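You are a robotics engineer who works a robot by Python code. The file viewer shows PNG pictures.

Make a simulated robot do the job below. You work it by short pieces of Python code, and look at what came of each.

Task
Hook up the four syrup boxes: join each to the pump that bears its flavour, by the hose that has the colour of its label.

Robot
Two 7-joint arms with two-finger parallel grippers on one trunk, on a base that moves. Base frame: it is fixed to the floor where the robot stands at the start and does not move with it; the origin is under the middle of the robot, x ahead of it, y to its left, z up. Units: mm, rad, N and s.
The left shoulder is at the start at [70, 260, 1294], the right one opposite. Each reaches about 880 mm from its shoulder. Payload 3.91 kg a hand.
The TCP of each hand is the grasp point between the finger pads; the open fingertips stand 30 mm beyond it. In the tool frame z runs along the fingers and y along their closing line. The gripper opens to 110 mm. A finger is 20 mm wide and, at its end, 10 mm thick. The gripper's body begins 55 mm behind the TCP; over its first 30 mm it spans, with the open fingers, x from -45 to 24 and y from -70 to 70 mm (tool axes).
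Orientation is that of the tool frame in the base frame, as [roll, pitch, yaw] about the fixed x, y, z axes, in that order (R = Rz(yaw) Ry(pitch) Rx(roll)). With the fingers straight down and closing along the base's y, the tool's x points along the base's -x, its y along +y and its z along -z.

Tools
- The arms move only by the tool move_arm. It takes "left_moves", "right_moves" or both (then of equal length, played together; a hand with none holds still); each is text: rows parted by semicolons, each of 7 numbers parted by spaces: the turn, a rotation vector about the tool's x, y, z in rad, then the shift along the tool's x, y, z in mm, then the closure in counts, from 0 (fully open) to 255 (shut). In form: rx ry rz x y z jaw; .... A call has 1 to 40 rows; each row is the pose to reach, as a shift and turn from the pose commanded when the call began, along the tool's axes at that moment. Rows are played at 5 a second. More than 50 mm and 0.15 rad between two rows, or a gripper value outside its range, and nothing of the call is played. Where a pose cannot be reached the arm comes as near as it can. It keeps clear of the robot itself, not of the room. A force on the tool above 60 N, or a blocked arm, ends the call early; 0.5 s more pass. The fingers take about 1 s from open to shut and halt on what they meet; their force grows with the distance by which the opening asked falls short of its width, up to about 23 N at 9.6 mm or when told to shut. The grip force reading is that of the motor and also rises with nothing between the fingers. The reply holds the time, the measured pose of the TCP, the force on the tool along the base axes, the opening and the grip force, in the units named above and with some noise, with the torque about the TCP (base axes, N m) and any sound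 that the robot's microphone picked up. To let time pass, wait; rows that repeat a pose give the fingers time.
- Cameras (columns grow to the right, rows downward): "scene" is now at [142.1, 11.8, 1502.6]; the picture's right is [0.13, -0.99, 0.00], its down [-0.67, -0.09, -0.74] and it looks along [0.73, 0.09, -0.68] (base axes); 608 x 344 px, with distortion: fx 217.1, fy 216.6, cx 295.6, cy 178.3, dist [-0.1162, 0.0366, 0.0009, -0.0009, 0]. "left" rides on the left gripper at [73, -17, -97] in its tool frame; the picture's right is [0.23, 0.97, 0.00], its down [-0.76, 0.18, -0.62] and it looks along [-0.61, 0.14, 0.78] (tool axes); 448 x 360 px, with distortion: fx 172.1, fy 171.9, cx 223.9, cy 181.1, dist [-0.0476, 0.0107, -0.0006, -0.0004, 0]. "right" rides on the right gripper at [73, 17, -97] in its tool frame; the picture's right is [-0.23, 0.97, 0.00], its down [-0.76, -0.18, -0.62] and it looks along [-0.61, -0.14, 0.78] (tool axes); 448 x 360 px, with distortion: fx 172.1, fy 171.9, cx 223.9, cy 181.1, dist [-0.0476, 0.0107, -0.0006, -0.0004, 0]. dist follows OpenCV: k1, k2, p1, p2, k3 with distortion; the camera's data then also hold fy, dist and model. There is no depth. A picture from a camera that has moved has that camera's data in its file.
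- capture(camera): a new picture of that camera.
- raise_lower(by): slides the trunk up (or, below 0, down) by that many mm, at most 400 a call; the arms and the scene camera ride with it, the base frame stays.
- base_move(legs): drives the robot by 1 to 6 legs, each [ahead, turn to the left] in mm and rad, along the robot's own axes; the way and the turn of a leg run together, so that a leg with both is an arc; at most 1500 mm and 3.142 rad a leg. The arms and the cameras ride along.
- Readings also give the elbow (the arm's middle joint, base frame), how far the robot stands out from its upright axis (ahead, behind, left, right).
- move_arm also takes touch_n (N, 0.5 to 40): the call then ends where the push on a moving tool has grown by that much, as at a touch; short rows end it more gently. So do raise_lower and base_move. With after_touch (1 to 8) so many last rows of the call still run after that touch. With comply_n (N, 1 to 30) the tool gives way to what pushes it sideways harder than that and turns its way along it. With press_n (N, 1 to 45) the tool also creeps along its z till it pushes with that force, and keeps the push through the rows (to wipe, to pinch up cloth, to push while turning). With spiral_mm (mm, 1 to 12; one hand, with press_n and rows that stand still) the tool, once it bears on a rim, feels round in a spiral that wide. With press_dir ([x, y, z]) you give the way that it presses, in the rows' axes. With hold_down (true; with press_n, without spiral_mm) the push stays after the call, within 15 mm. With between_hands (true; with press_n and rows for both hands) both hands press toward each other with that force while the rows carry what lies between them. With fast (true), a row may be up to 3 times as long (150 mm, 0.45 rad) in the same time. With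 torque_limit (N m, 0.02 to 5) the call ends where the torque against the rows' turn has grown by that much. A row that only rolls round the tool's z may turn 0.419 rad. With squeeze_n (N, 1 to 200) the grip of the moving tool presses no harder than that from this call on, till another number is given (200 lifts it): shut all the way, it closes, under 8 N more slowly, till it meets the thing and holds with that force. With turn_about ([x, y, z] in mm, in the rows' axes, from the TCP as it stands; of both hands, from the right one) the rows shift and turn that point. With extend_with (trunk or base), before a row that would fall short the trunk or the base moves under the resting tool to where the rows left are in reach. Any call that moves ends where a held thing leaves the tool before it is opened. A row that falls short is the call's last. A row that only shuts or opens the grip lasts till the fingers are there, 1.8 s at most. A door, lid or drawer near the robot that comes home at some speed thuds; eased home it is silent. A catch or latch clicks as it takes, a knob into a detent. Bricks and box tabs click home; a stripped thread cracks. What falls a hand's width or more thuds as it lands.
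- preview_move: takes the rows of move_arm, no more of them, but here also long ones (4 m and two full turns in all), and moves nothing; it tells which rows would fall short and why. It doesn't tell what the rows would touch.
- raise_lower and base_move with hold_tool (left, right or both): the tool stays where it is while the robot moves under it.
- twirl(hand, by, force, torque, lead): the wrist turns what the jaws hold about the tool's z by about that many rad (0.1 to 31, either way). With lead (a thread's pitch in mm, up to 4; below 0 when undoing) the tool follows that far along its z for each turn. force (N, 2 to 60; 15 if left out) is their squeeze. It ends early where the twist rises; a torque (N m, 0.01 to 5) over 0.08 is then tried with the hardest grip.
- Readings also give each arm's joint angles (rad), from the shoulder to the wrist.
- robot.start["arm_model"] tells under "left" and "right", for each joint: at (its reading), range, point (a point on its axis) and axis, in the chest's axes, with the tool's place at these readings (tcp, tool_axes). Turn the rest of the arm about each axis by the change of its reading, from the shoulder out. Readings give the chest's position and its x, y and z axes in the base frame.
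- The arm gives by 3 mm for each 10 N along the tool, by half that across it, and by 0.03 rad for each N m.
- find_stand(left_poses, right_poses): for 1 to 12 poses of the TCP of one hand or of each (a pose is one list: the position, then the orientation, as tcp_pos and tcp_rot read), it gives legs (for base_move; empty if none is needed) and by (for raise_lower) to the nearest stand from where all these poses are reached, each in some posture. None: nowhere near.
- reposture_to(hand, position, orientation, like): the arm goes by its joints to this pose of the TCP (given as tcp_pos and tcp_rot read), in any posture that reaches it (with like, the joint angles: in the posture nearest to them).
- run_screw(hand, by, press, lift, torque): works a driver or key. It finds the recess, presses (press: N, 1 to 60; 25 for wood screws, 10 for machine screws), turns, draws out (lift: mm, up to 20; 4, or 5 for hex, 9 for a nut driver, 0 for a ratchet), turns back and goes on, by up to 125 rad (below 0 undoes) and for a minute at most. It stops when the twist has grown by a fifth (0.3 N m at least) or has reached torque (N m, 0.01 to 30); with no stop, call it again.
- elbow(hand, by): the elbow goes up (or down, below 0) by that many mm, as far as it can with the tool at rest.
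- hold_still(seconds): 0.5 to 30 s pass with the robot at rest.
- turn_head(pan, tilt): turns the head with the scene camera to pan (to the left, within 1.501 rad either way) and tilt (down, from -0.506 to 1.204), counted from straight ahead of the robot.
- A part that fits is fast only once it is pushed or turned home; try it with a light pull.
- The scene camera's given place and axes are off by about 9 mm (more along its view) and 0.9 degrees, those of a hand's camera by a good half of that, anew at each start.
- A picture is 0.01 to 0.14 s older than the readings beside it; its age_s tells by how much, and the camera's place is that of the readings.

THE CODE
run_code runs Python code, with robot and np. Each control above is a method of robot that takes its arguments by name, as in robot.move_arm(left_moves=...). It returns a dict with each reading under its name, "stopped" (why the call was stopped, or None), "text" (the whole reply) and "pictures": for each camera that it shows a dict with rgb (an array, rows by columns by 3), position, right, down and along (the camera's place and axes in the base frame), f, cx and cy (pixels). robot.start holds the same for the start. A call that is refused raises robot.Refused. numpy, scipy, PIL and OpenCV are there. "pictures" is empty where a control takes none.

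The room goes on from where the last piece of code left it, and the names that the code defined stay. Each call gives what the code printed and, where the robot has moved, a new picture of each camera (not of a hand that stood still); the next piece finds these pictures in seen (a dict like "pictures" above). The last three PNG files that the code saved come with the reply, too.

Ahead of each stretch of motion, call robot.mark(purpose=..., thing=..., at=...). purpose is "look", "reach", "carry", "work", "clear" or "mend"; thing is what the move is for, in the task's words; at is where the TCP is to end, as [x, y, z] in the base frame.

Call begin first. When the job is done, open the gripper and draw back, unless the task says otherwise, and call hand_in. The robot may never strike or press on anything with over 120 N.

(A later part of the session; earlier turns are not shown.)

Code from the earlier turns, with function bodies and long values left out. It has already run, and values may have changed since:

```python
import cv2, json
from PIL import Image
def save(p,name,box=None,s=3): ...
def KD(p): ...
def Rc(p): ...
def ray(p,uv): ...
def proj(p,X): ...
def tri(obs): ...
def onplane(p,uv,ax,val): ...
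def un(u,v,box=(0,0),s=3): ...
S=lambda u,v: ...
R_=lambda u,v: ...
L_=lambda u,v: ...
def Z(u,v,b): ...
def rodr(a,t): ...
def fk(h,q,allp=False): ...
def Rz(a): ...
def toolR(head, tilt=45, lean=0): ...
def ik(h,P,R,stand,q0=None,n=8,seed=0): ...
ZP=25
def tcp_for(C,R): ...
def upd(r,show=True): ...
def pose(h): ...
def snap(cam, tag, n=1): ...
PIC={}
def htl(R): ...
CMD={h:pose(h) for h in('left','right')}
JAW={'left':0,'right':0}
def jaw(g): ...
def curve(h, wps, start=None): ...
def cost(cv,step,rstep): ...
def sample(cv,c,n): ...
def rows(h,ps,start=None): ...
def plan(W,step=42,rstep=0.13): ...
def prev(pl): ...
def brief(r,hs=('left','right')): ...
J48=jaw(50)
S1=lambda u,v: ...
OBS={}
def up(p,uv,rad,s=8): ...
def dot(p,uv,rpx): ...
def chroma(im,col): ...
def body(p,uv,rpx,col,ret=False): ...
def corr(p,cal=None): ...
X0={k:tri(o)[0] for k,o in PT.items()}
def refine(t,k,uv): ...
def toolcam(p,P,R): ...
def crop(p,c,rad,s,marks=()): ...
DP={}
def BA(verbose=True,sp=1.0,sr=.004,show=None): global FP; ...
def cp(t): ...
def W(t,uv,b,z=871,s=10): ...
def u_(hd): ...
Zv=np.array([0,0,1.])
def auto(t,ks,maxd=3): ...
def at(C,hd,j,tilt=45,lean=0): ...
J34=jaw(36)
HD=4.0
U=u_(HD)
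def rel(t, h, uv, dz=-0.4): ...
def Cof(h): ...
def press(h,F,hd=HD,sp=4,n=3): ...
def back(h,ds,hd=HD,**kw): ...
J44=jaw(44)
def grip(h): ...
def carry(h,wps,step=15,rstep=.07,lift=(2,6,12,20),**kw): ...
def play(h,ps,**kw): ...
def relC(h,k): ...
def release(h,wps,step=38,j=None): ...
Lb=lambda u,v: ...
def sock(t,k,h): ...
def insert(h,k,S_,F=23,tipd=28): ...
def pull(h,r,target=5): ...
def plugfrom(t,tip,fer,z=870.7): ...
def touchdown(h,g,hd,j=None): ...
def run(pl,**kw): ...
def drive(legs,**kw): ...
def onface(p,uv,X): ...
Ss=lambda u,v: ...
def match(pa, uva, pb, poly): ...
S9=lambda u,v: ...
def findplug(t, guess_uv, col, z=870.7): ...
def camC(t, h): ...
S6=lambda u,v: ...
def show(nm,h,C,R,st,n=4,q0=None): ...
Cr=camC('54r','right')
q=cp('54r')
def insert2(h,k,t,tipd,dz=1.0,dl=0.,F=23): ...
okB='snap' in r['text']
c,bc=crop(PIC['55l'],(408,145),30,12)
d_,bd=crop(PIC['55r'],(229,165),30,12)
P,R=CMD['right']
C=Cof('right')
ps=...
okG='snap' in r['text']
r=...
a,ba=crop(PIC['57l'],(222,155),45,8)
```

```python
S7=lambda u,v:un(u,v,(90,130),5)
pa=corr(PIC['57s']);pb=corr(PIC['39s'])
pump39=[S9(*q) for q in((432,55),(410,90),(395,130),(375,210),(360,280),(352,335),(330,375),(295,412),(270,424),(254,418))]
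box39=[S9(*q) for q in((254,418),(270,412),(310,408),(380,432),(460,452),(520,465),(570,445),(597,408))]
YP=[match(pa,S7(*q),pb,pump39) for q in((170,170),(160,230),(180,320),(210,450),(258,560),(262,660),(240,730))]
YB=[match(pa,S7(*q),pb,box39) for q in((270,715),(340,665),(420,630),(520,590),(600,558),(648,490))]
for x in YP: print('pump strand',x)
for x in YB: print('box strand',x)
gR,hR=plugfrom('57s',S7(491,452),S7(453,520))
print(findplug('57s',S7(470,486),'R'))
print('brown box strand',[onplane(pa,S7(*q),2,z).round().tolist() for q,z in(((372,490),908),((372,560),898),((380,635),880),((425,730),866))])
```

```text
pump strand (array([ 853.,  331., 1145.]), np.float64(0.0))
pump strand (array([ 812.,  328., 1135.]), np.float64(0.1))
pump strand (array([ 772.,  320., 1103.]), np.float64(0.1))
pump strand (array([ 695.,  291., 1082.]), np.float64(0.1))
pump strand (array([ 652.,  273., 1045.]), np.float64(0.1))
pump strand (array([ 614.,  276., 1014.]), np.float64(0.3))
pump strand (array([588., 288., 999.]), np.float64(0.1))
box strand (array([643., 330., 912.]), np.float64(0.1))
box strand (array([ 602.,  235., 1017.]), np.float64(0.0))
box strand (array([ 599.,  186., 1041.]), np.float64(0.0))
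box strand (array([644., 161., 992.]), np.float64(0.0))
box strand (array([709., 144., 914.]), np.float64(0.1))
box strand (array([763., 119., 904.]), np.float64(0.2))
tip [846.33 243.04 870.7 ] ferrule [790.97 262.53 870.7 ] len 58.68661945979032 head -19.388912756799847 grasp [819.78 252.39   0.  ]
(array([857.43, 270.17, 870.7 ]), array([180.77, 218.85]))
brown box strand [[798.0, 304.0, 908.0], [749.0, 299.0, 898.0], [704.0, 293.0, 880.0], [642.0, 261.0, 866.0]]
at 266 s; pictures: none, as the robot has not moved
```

```python
CMD['left']=(CMD['left'][0]-2.3*U,CMD['left'][1])
ps=release('left',[((800,60,1190),8,45,J44),((782,185,1080),15,45,J44),((795,215,970),15,45,J44),((804,232,925),13,45,J44)],step=38)
r=prev({'left':ps})
if 'every row' in r['text']:
    robot.mark(purpose='reach',thing='brown hose plug',at=at(gR+871*Zv,hR,0)[0].round().tolist())
    r=play('left',ps)
save(snap('left','58l',3),'a.png',None,3)
```

```text
18 rows; every row is in reach
left miss 2.7 mm 0.007 rad [-1.9 -0.  -2. ]
t 271.4 stopped: None
left C [802.  232.1 922.9] head,tilt [13.1 44.7] F [-0.5, -0.2, 0.2] T [0.02, -0.01, -0.01] gap 43.6 0.0 q [ 1.66  0.76 -2.32  2.07 -1.18 -1.    0.35] elbow [670.1, 365.1, 1290.9]
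  > left joints allow a turn about the tool's z of: [3.316, -2.793]
at 271 s; pictures: scene, left, a.png
```

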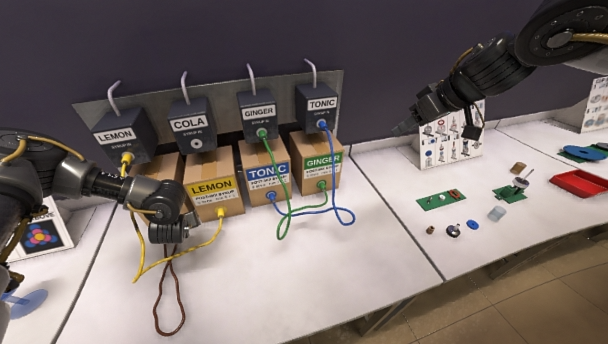

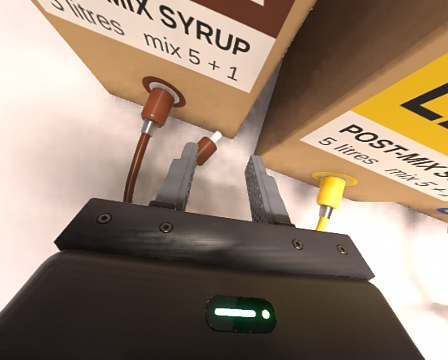

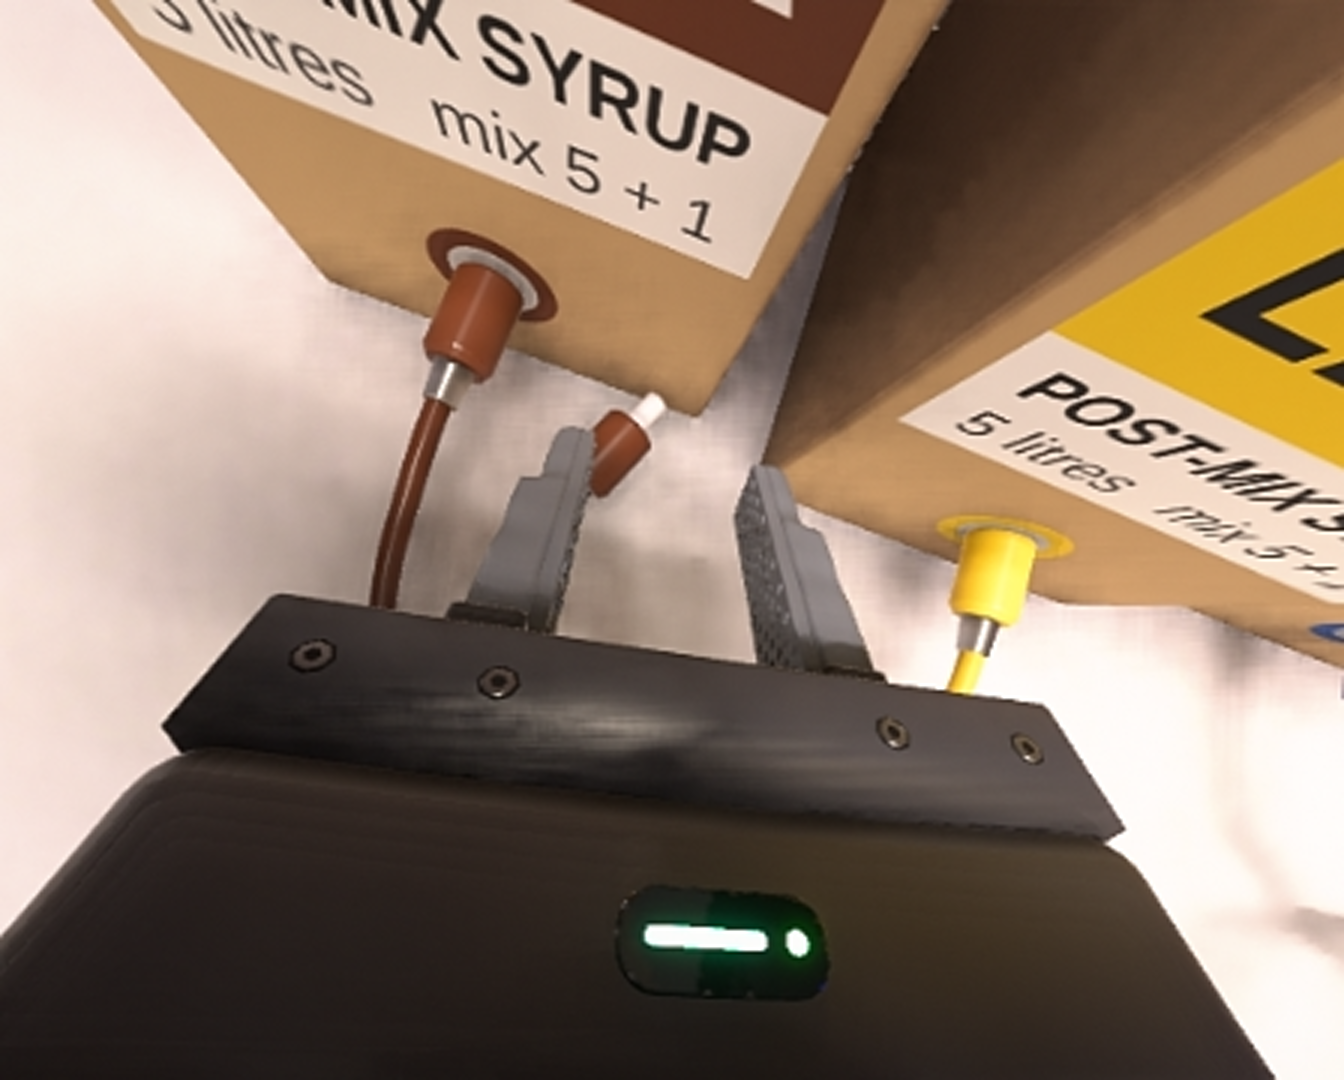

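```python
print(CMD, Cof('left'), gR, hR)
snap('left','61l',3); snap('scene','61s',3)
save(PIC['61l'],'a.png',None,3); save(PIC['61s'],'b.png',None,3)
```

```text
{'left': (array([786.78, 228.02, 942.68]), array([[ 0.69,  0.22,  0.69],
       [ 0.16, -0.97,  0.16],
       [ 0.71,  0.  , -0.71]])), 'right': (array([ 686.53, -404.9 , 1255.48]), array([[-0.77, -0.34,  0.54],
       [-0.28,  0.94,  0.2 ],
       [-0.57,  0.  , -0.82]]))} [804. 232. 925.] [819.78 252.39   0.  ] -19.388912756799847
at 271 s; pictures: a.png, b.png
```

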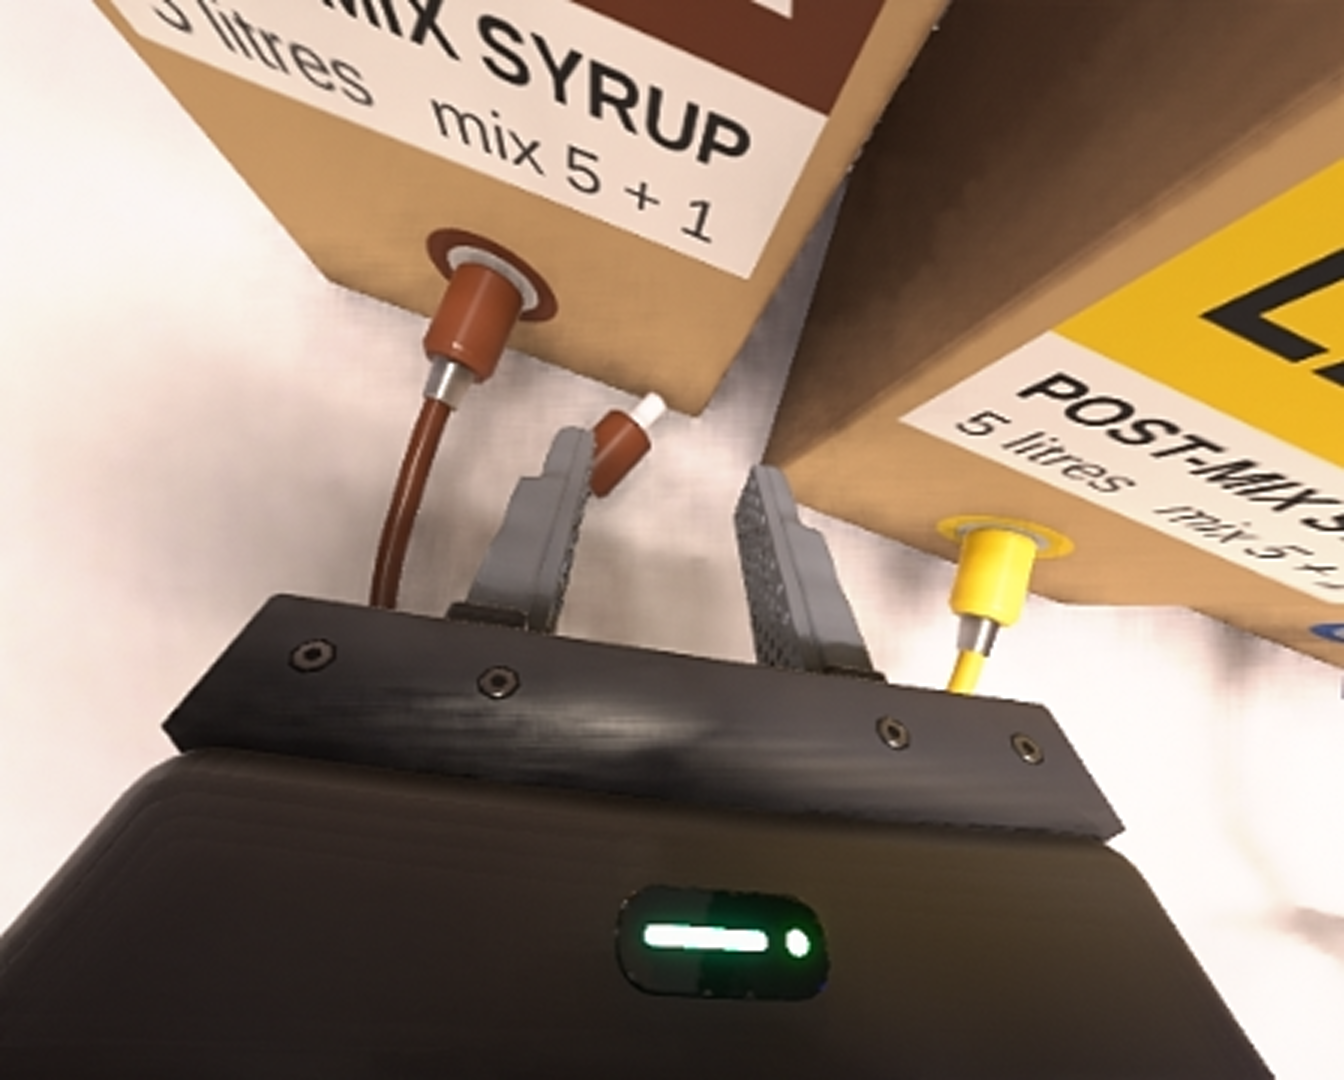

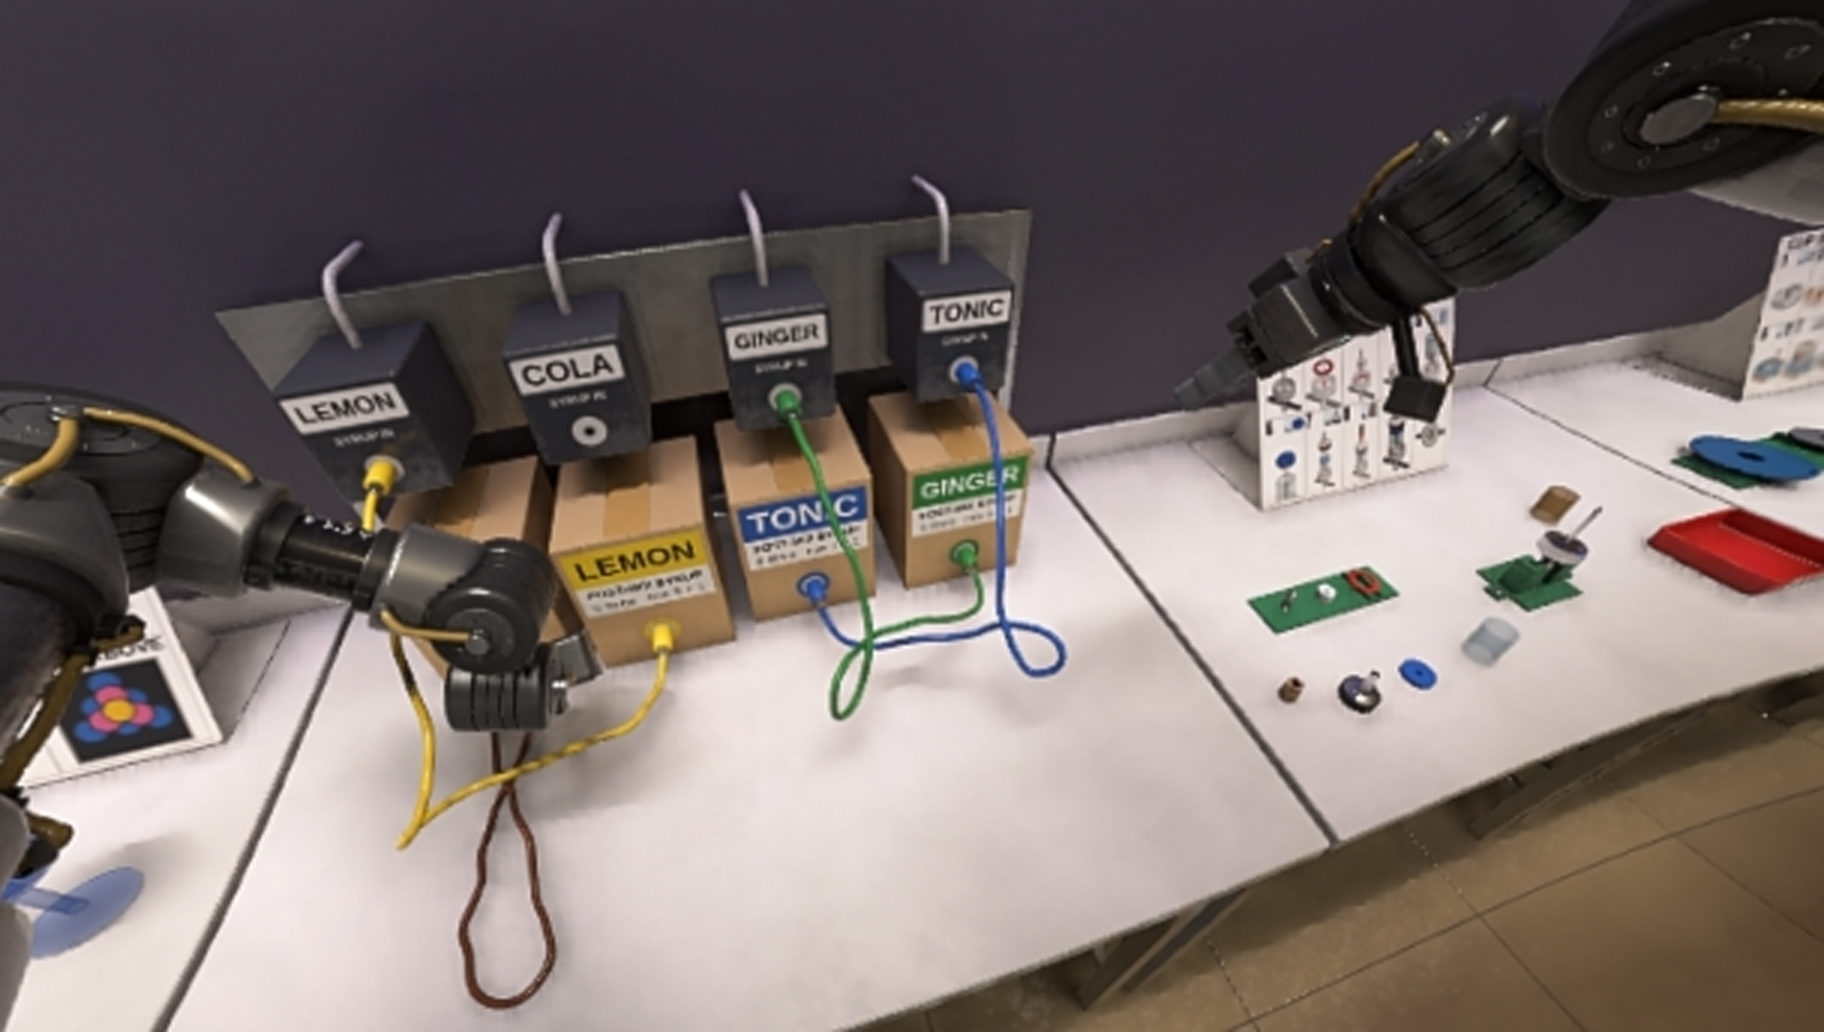

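```python
im,b=crop(PIC['61l'],(206,148),30,12);Image.fromarray(im).save('a.png');print(b)
p=corr(PIC['61l'])
print('tip',onplane(p,un(657,398),2,870.7),'body',onplane(p,un(618,447),2,870.7))
print('box corner',onplane(p,un(700,416),2,860.6),onplane(p,un(330,280),2,860.6),'lemon corner',onplane(p,un(765,465),2,860.6),onplane(p,un(1070,603),2,860.6))
print(PIC['61l']['position'],camC('61l','left'))
```

```text
(176, 118)
tip [846.07 247.07 870.7 ] body [821.23 253.34 870.7 ]
box corner [850.83 228.01 860.6 ] [840.06 384.49 860.6 ] lemon corner [842.87 194.52 860.6 ] [843.67  34.63 860.6 ]
[ 765.   240.4 1062.5] [801.79 232.36 923.83]
at 271 s; pictures: a.png
```

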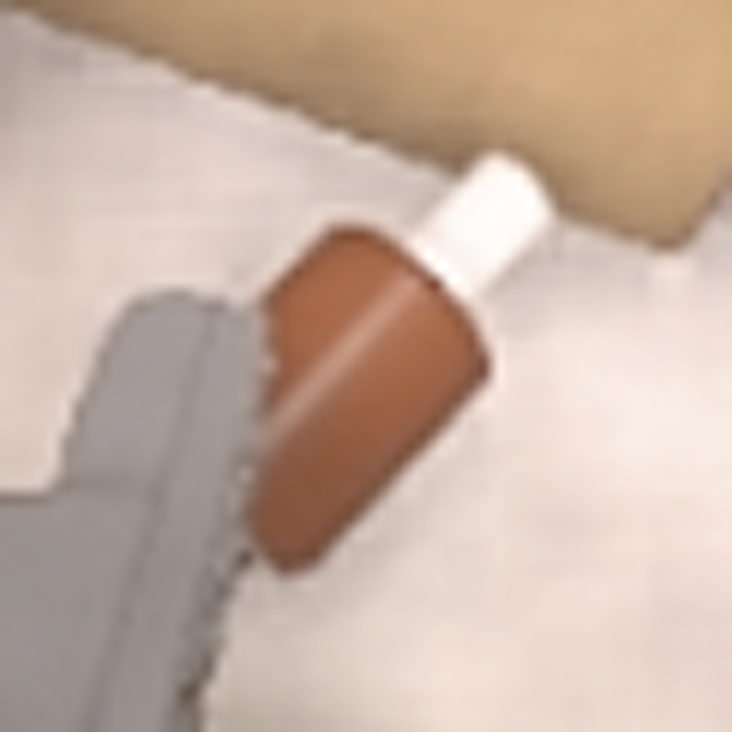

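```python
P_=lambda u,v,z=870.7: onplane(p,un(u,v,b,12),2,z)
a1,a2=P_(487,378),P_(325,562);d=a1-a2;print(a1,a2,np.degrees(np.arctan2(d[1],d[0])))
a1,a2=P_(325,238),P_(268,295);d=a1-a2;print(a1,a2,np.degrees(np.arctan2(d[1],d[0])))
T=P_(522,183);Fr=P_(405,305);print(T,Fr)
# clearance: hand camera and body against the box face at the grasp pose
for hd in(-15,-19):
  R=toolR(hd,45);C=np.array([820,253,871]);P=C-R[:,2]*ZP
  print(hd,'cam',P+R@[73,-17,-97],'body corners',[(P+R@[24,y,-55]).round() for y in(-70,70)],[(P+R@[-45,y,-55]).round() for y in(-70,70)],'tips',[(P+R@[10,y,30]).round() for y in(-27,27)])
```

```text
[825.9  242.05 870.7 ] [802.72 249.34 870.7 ] -17.459843270444313
[832.27 261.81 870.7 ] [824.69 264.55 870.7 ] -19.85537353215808
[845.73 246.45 870.7 ] [829.32 252.15 870.7 ]
-15 cam [ 790.93  278.39 1008.89] body corners [array([800., 331., 945.]), array([764., 196., 945.])] [array([753., 343., 896.]), array([717., 208., 896.])] tips [array([837., 276., 875.]), array([823., 224., 875.])]
-19 cam [ 792.77  280.35 1008.89] body corners [array([805., 332., 945.]), array([760., 200., 945.])] [array([759., 348., 896.]), array([714., 216., 896.])] tips [array([839., 275., 875.]), array([821., 224., 875.])]
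at 271 s; pictures: none, as the robot has not moved
```

```python
print('plugged ferrule end',onplane(p,un(437,402),2,908.6),'body rear',onplane(p,un(452,365),2,908.6))
hR=-17.5;gR=np.array([845.8,246.5,0])-27*u_(-18.5);print(gR)
off=camC('61l','left')-Cof('left');print(off)
tg=gR-6*u_(hR)+891*Zv
pl=plan({'left':[(np.array([808,245,913.]),-3,45,J34),(tg,hR,45,J34)]},step=25,rstep=.09)
r=prev(pl)
if 'every row' in r['text']:
    robot.mark(purpose='reach',thing='free plug of the brown hose',at=pl['left'][-1][0].round().tolist())
    r=run(pl)
    snap('left','62l',2);save(PIC['62l'],'a.png',None,3)
```

```text
plugged ferrule end [800.65 305.74 908.6 ] body rear [813.14 306.76 908.6 ]
[820.2  255.07   0.  ]
[-2.21  0.36 -1.17]
8 rows; every row is in reach
left miss 1.9 mm 0.007 rad [-1.8 -0.4 -0.3]
t 273.5 stopped: None
left C [812.6 256.5 890.6] head,tilt [-17.2  44.7] F [0.4, 0.3, 0.0] T [0.01, 0.0, -0.01] gap 36.1 0.1 q [ 1.37  1.25 -2.14  1.98 -0.07 -0.69 -1.33] elbow [562.6, 514.9, 1246.7]
  > left joints allow a turn about the tool's z of: [1.745, -4.363]
at 274 s; pictures: scene, left, a.png
```

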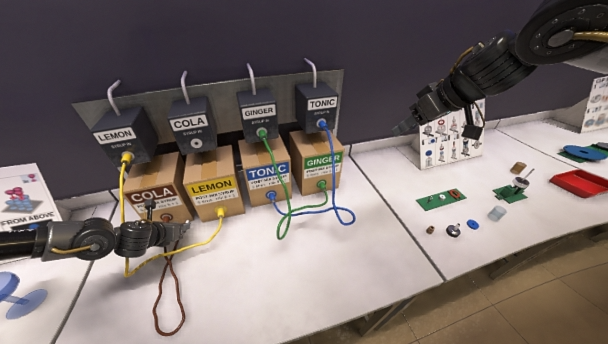

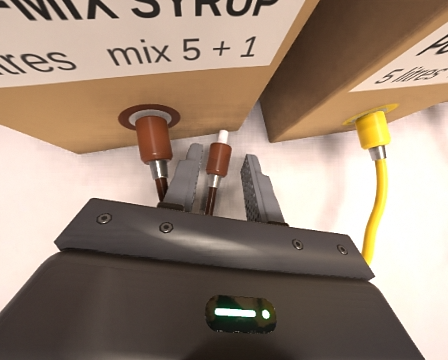

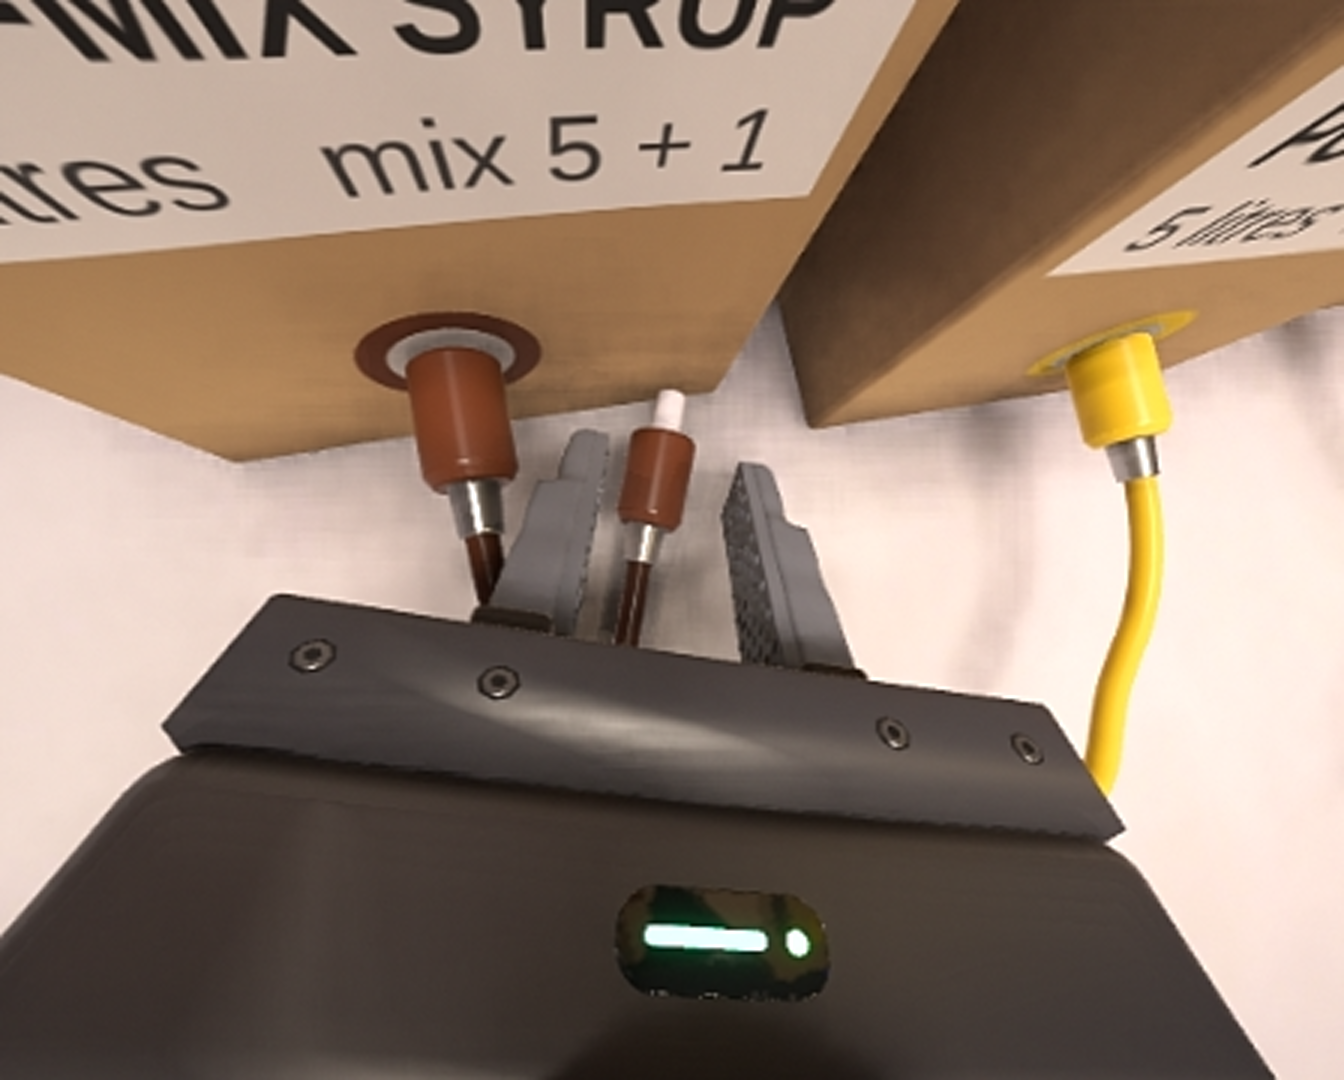

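```python
g,hd=plugfrom('62l',un(671,396),un(640,558))
off=camC('62l','left')-Cof('left');print(off)
g=g-0.7*off*[1,1,0];print(g,hd)
save(PIC['61s'],'b.png',(60,130,260,320),5)
snap('scene','62s',2);save(PIC['62s'],'a.png',(60,130,260,320),5)
```

```text
tip [844.33 248.09 870.7 ] ferrule [792.68 265.63 870.7 ] len 54.549941760244174 head -18.75817313561001 grasp [819.64 256.47   0.  ]
[-3.26 -0.14 -1.1 ]
[821.92 256.57   0.  ] -18.75817313561001
at 274 s; pictures: b.png, a.png
```

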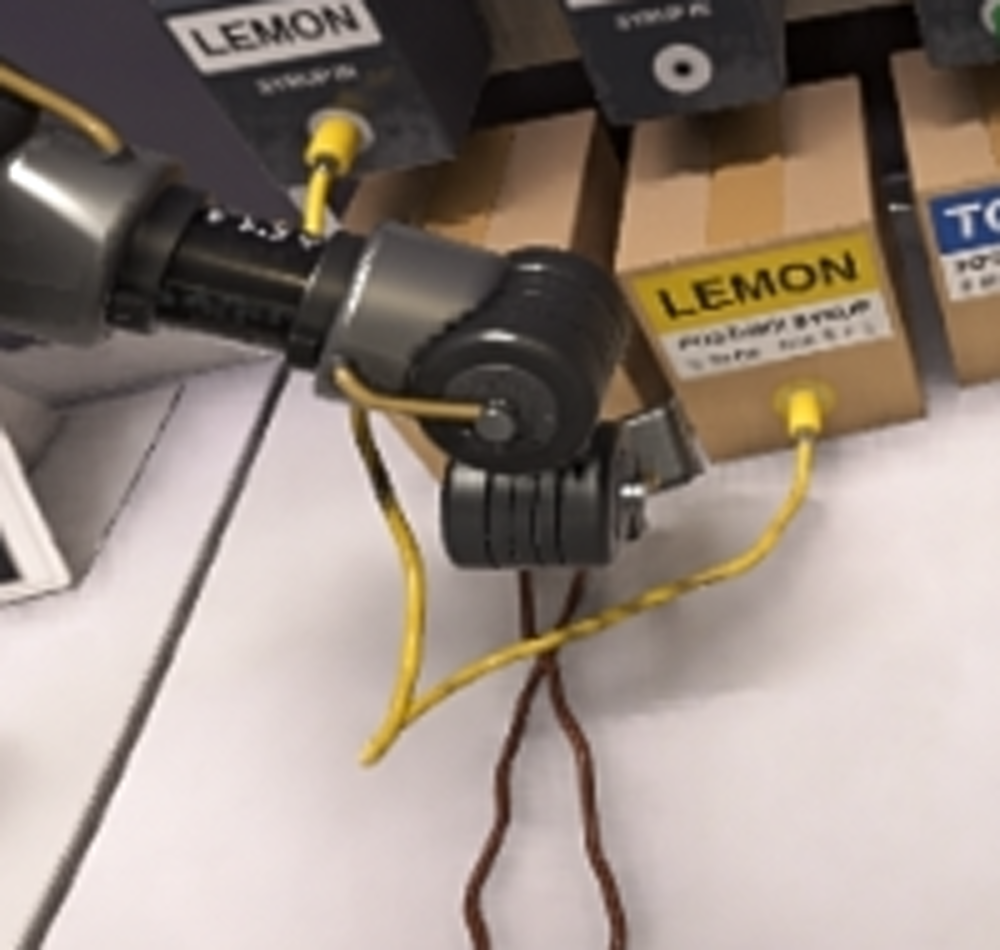

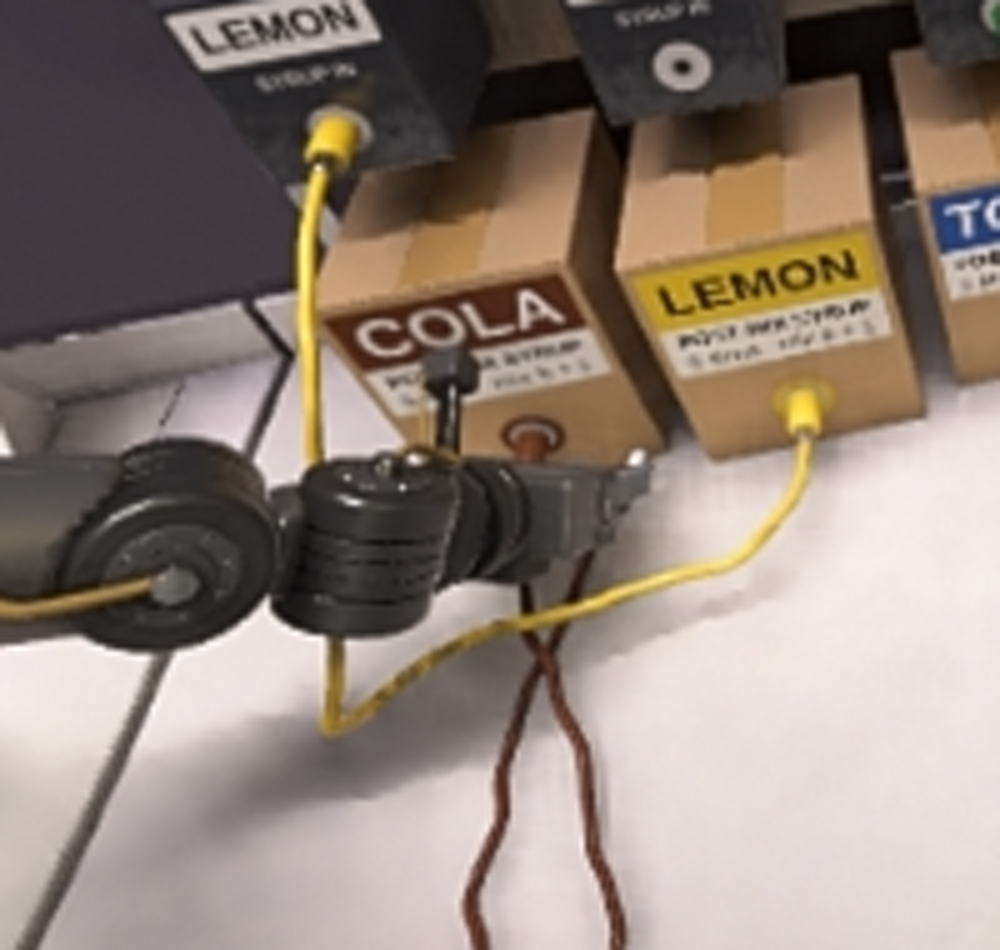

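```python
hd=-18.5;g=np.array([821.3,256.3,0]);J32=jaw(31)
pl={'left':[at(g-3*u_(hd)+884*Zv,hd,J32)]+[at(g+z*Zv,hd,J32) for z in(877,872,869.8,868)]}
robot.mark(purpose='reach',thing='free plug of the brown hose',at=pl['left'][-1][0].round().tolist())
r=run(pl,touch_n=3)
if Cof('left')[2]<873.5:
    print(grip('left'))
snap('left','63l',2);im,b=crop(PIC['63l'],(222,160),45,8);Image.fromarray(im).save('a.png')
```

```text
left miss 4.6 mm 0.006 rad [-3.  -1.2  3.2]
t 275.4 stopped: stopped in row 5 (left hand): the force on the tool changed by as much as was asked; the commanded pose now lies on the row's line, as far along as the tool got
left C [818.2 255.1 871.1] head,tilt [-18.5  44.7] F [0.0, 0.0, 0.8] T [0.05, 0.04, 0.04] gap 30.7 0.0 q [ 1.32  1.22 -2.14  1.91 -0.   -0.65 -1.37] elbow [569.5, 508.1, 1234.6]
  > left joints allow a turn about the tool's z of: [1.745, -4.363]
  > stopped in row 5 (left hand): the force on the tool changed by as much as was asked; the commanded pose now lies on the row's line, as far along as the tool got
left miss 3.1 mm 0.006 rad [-3.   0.2  0.3]
t 276.6 stopped: None
left C [818.2 256.5 871.4] head,tilt [-18.5  44.7] F [0.4, 1.1, 0.7] T [-0.01, 0.01, 0.05] gap 18.9 23.2 q [ 1.32  1.22 -2.14  1.91 -0.   -0.65 -1.37] elbow [568.9, 505.0, 1232.0]
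  > left joints allow a turn about the tool's z of: [1.745, -4.363]
True
at 277 s; pictures: scene, left, a.png
```

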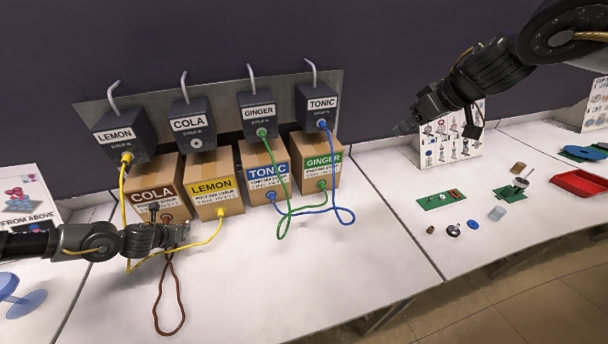

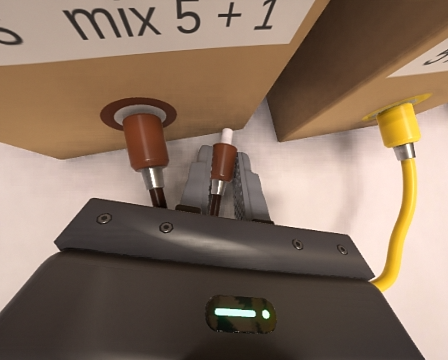

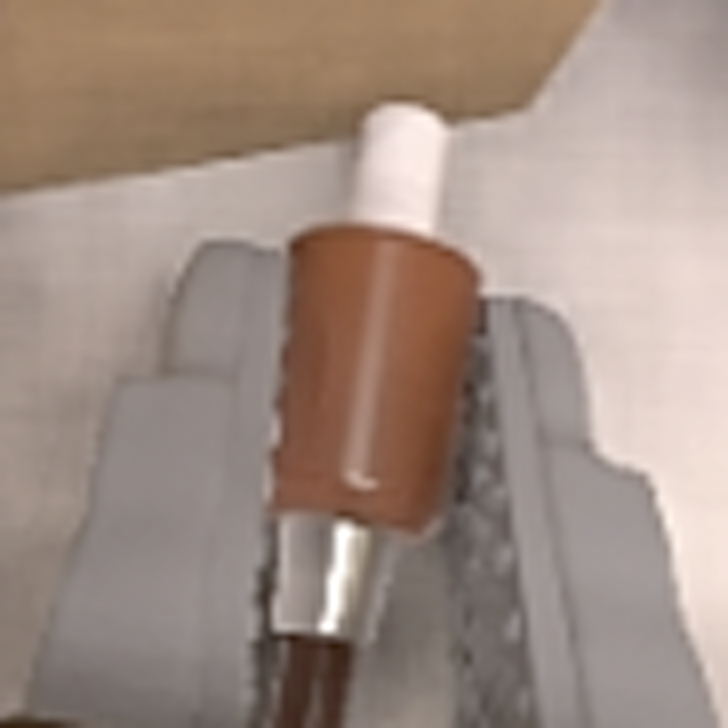

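```python
print('tip',rel('63l','left',un(405,118,b,8)),'ferrule',rel('63l','left',un(315,630,b,8)))
pre=X0['pC']-72*U+2*Zv
ps=carry('left',[(np.array([806,250,912.]),-13,45,255),(np.array([795,215,970.]),2,45,255),(np.array([793,160,1065.]),5,45,255),(pre-14*U-12*Zv+4*u_(94),HD,45,255),(pre,HD,45,255)])
r=prev({'left':ps[:40]});print(len(ps))
if 'every row' in r['text']:
    robot.mark(purpose='carry',thing='brown hose plug to the COLA pump',at=ps[-1][0].round().tolist())
    r=play('left',ps)
    snap('left','64l',3);save(PIC['64l'],'a.png',None,3);im,b=crop(PIC['64l'],(222,160),45,8);Image.fromarray(im).save('b.png')
```

```text
tip [29.1   0.35 -0.4 ] ferrule [-27.95   1.16  -0.4 ]
26 rows; every row is in reach
26
left miss 2.1 mm 0.011 rad [-1.4  1.2 -1. ]
t 282.2 stopped: None
left C [ 827.1  130.9 1149.1] head,tilt [ 4.1 44.4] F [0.9, 0.7, -1.3] T [0.03, -0.07, -0.05] gap 18.9 22.6 q [ 2.22  0.59 -2.22  2.16 -1.31 -0.44  0.32] elbow [637.6, 317.2, 1471.5]
  > left joints allow a turn about the tool's z of: [3.316, -2.618]
at 283 s; pictures: scene, left, a.png, b.png
```

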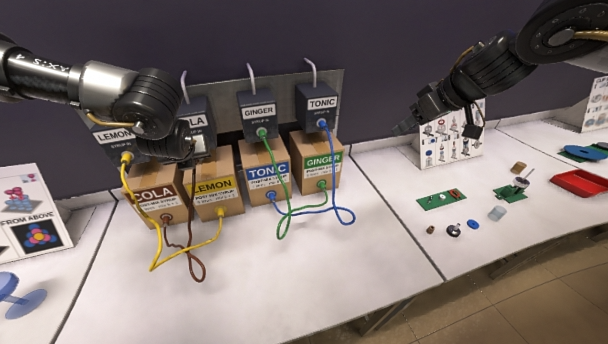

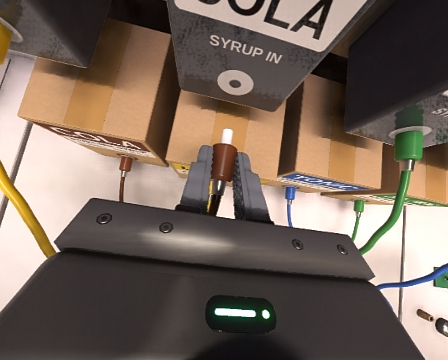

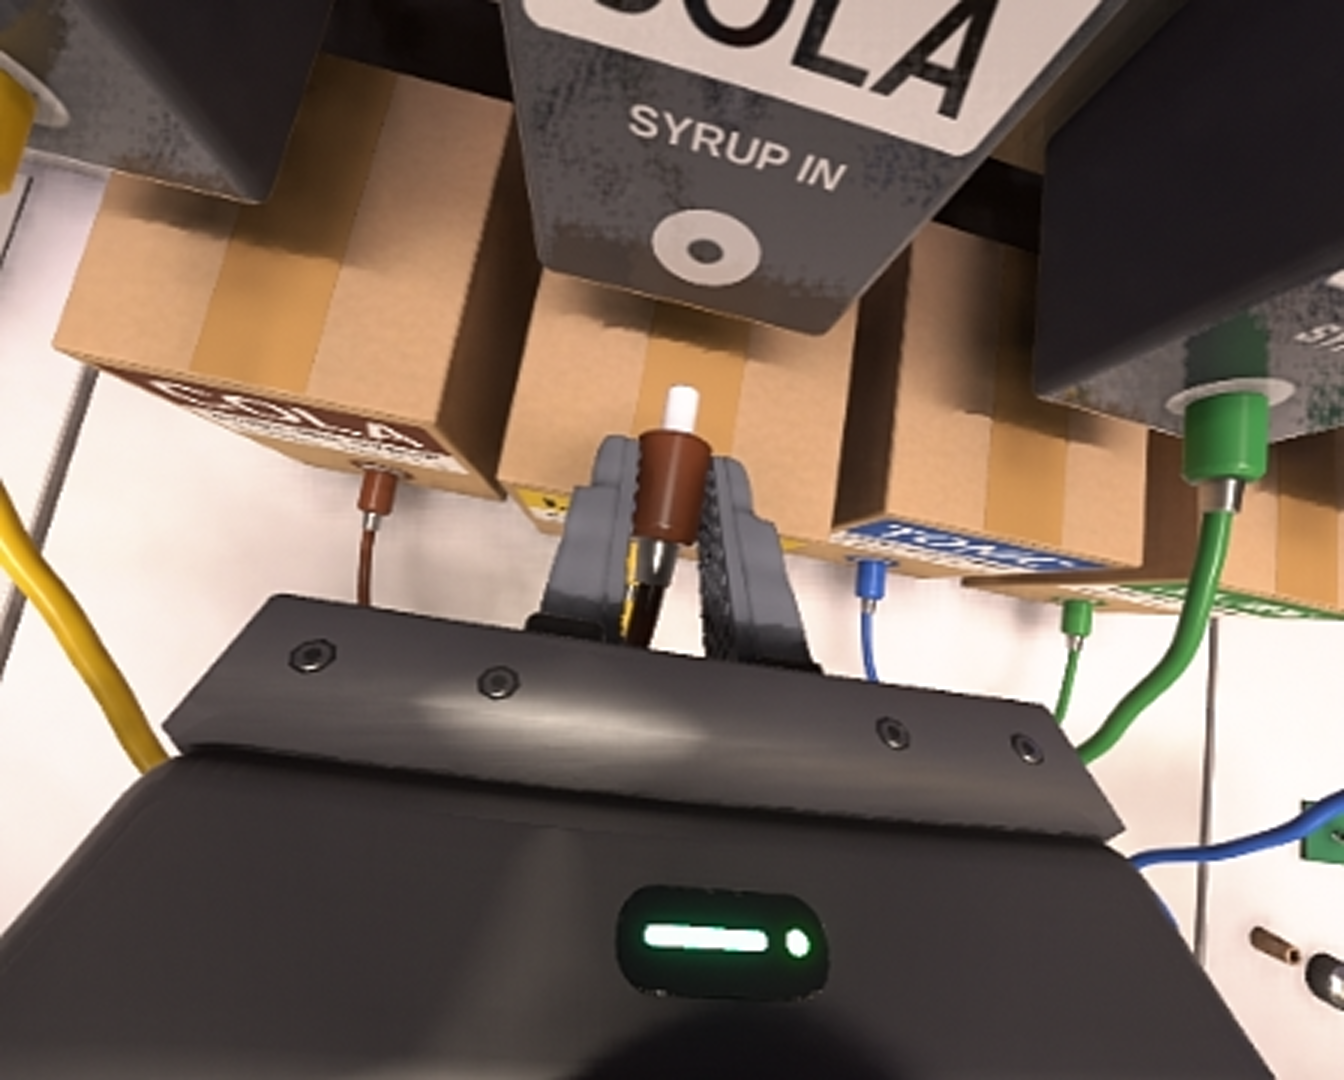

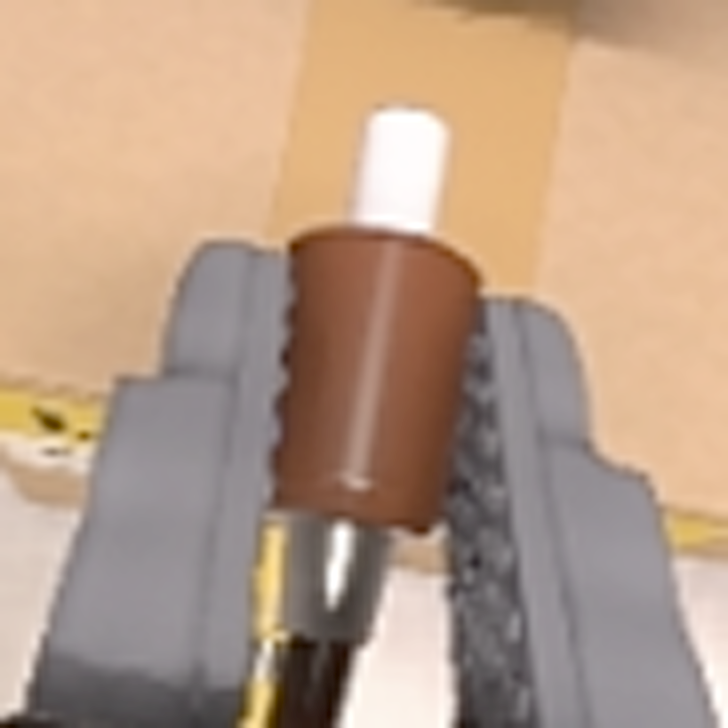

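```python
old=X0['pC'].copy()
auto('64l',['pC'],6)
p=corr(PIC['64l']);uv=OBS.get(('64l','pC'));print(uv,un(706,249))
print('on plane x',onplane(p,uv,0,old[0]),'on plane z',onplane(p,uv,2,old[2]),old)
print('cam off',camC('64l','left')-Cof('left'))
```

```text
64l pC [234.73  83.27] [-0.13  0.14] True
[234.6   83.41] (235.0, 82.66666666666667)
on plane x [ 900.6   134.77 1148.12] on plane z [ 900.43  134.79 1148.35] [ 900.6   134.7  1148.35]
cam off [-1.63 -0.71 -2.3 ]
at 283 s; pictures: none, as the robot has not moved
```

```python
R=CMD['left'][1]
robot.mark(purpose='work',thing='press the brown plug into the COLA pump',at=(X0['pC']-12*U-R[:,2]*ZP).round().tolist())
r=insert2('left','pC','64l',tipd=29.5,dz=1.0,dl=-0.3,F=23)
ok='snap' in r['text'];print(ok)
if ok:
    r=pull('left',r);relC('left','pC')
snap('left','65l',2);im,b=crop(PIC['65l'],(222,160),45,8);Image.fromarray(im).save('b.png')
```

```text
left miss 2.2 mm 0.011 rad [-0.9  1.5 -1.2]
t 284.1 stopped: None
left C [ 867.   134.1 1149.5] head,tilt [ 4.1 44.4] F [-0.9, 1.3, -1.6] T [0.02, -0.08, -0.03] gap 18.9 23.0 q [ 2.18  0.63 -2.21  2.   -1.24 -0.44  0.14] elbow [643.2, 328.9, 1457.9]
  > left joints allow a turn about the tool's z of: [3.142, -2.793]
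C from socket [-33.52   1.76   1.19]
left miss 20.3 mm 0.048 rad [20.3  0.8  1. ]
t 291.4 stopped: stopped in row 3 (left hand): it sank and bears again, or is held from two sides; the commanded pose is now the measured one
left C [ 887.6  133.6 1151.1] head,tilt [ 4.5 42.3] F [-1.8, 1.5, 0.9] T [0.01, -0.09, -0.08] gap 18.9 22.6 q [ 2.16  0.64 -2.18  1.89 -1.22 -0.38  0.02] elbow [644.3, 330.3, 1449.5]
  > left joints allow a turn about the tool's z of: [2.967, -2.967]
  > the left tool went since the first touch: [15.1, 0.8, 2.8]
  > stopped in row 3 (left hand): it sank and bears again, or is held from two sides; the commanded pose is now the measured one
C from socket [-13.08  -0.24   2.77]
False
at 291 s; pictures: scene, left, b.png
```

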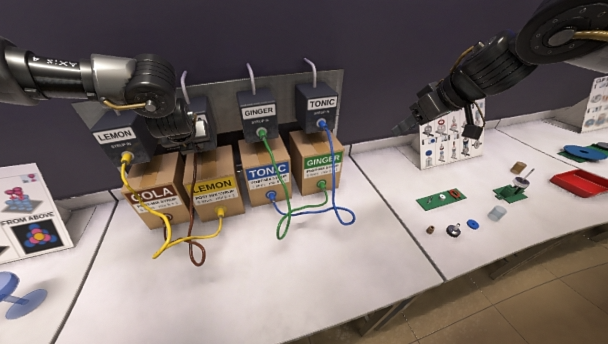

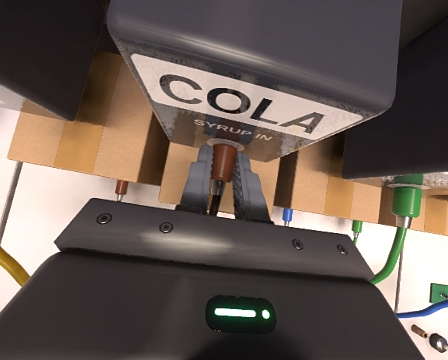

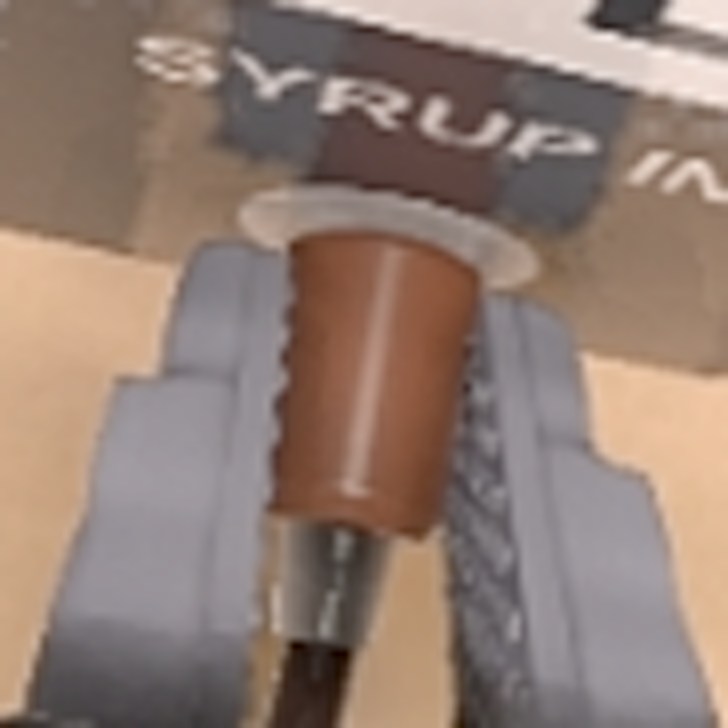

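```python
print(r['text'])
print([k for k in PIC if k.endswith('l')])
tags=[k for k in PIC if k.endswith('l')]
ims=[]
for t in tags[-24:]:
    im,_=crop(PIC[t],(222,160),32,4);cv2.putText(im,t,(4,18),0,.6,(255,0,0),2);ims.append(im)
while len(ims)%6: ims.append(ims[0]*0)
Image.fromarray(np.vstack([np.hstack(ims[i:i+6]) for i in range(0,len(ims),6)])).save('a.png')
```

```text
t: 291.4
left_tcp_pos: [870.8, 132.1, 1169.6]
left_tcp_rot: [-3.132, -0.739, 0.072]
left_force: [-1.8, 1.5, 0.9]
left_mean force: [-6.89, 0.1, -1.07]
left_torque: [0.01, -0.09, -0.08]
left_finger_gap: 18.9
left_finger_force: 22.6
left_joint angles: [2.157, 0.637, -2.183, 1.894, -1.22, -0.375, 0.019]
left_elbow: [644.3, 330.3, 1449.5]
right_tcp_pos: [687.3, -404.5, 1256.2]
right_tcp_rot: [3.132, 0.591, -2.8]
right_force: [-0.5, 0.2, 0.1]
right_mean force: [-0.05, -0.06, -0.04]
right_torque: [0.0, -0.01, -0.02]
right_finger_gap: 49.3
right_finger_force: 0.0
right_joint angles: [1.986, 0.681, -1.588, 1.635, -1.218, 0.159, 1.951]
right_elbow: [343.5, -559.5, 1414.1]
left joints allow a turn about the tool's z of: [2.967, -2.967]
the left tool went since the first touch: [15.1, 0.8, 2.8]
trunk travel left (down, up): [-798.0, 142.0]
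robot x, y, heading: [165.2, 4.2, -0.335]
stands out: [669.0, 284.0, 544.0, 544.0]
chest position: [163.8, 4.9, 1287.7]
chest axes: [[0.9442, -0.3294, 0.0004], [0.3294, 0.9442, 0.0002], [-0.0004, 0.0, 1.0]]
head pan, tilt: [0.127, 0.742]
stopped in row 3 (left hand): it sank and bears again, or is held from two sides; the commanded pose is now the measured one
['0l', '1l', '2l', '3l', '4l', '5l', '6l', '7l', '8l', '9l', '10l', '11l', '12l', '15l', '18l', '19l', '20l', '21l', '22l', '24l', '25l', '27l', '31l', '33l', '35l', '36l', '39l', '40l', '41l', '42l', '43l', '45l', '46l', '47l', '48l', '49l', '50l', '51l', '52l', '53l', '54l', '55l', '56l', '57l', '58l', '61l', '62l', '63l', '64l', '65l']
at 291 s; pictures: a.png
```

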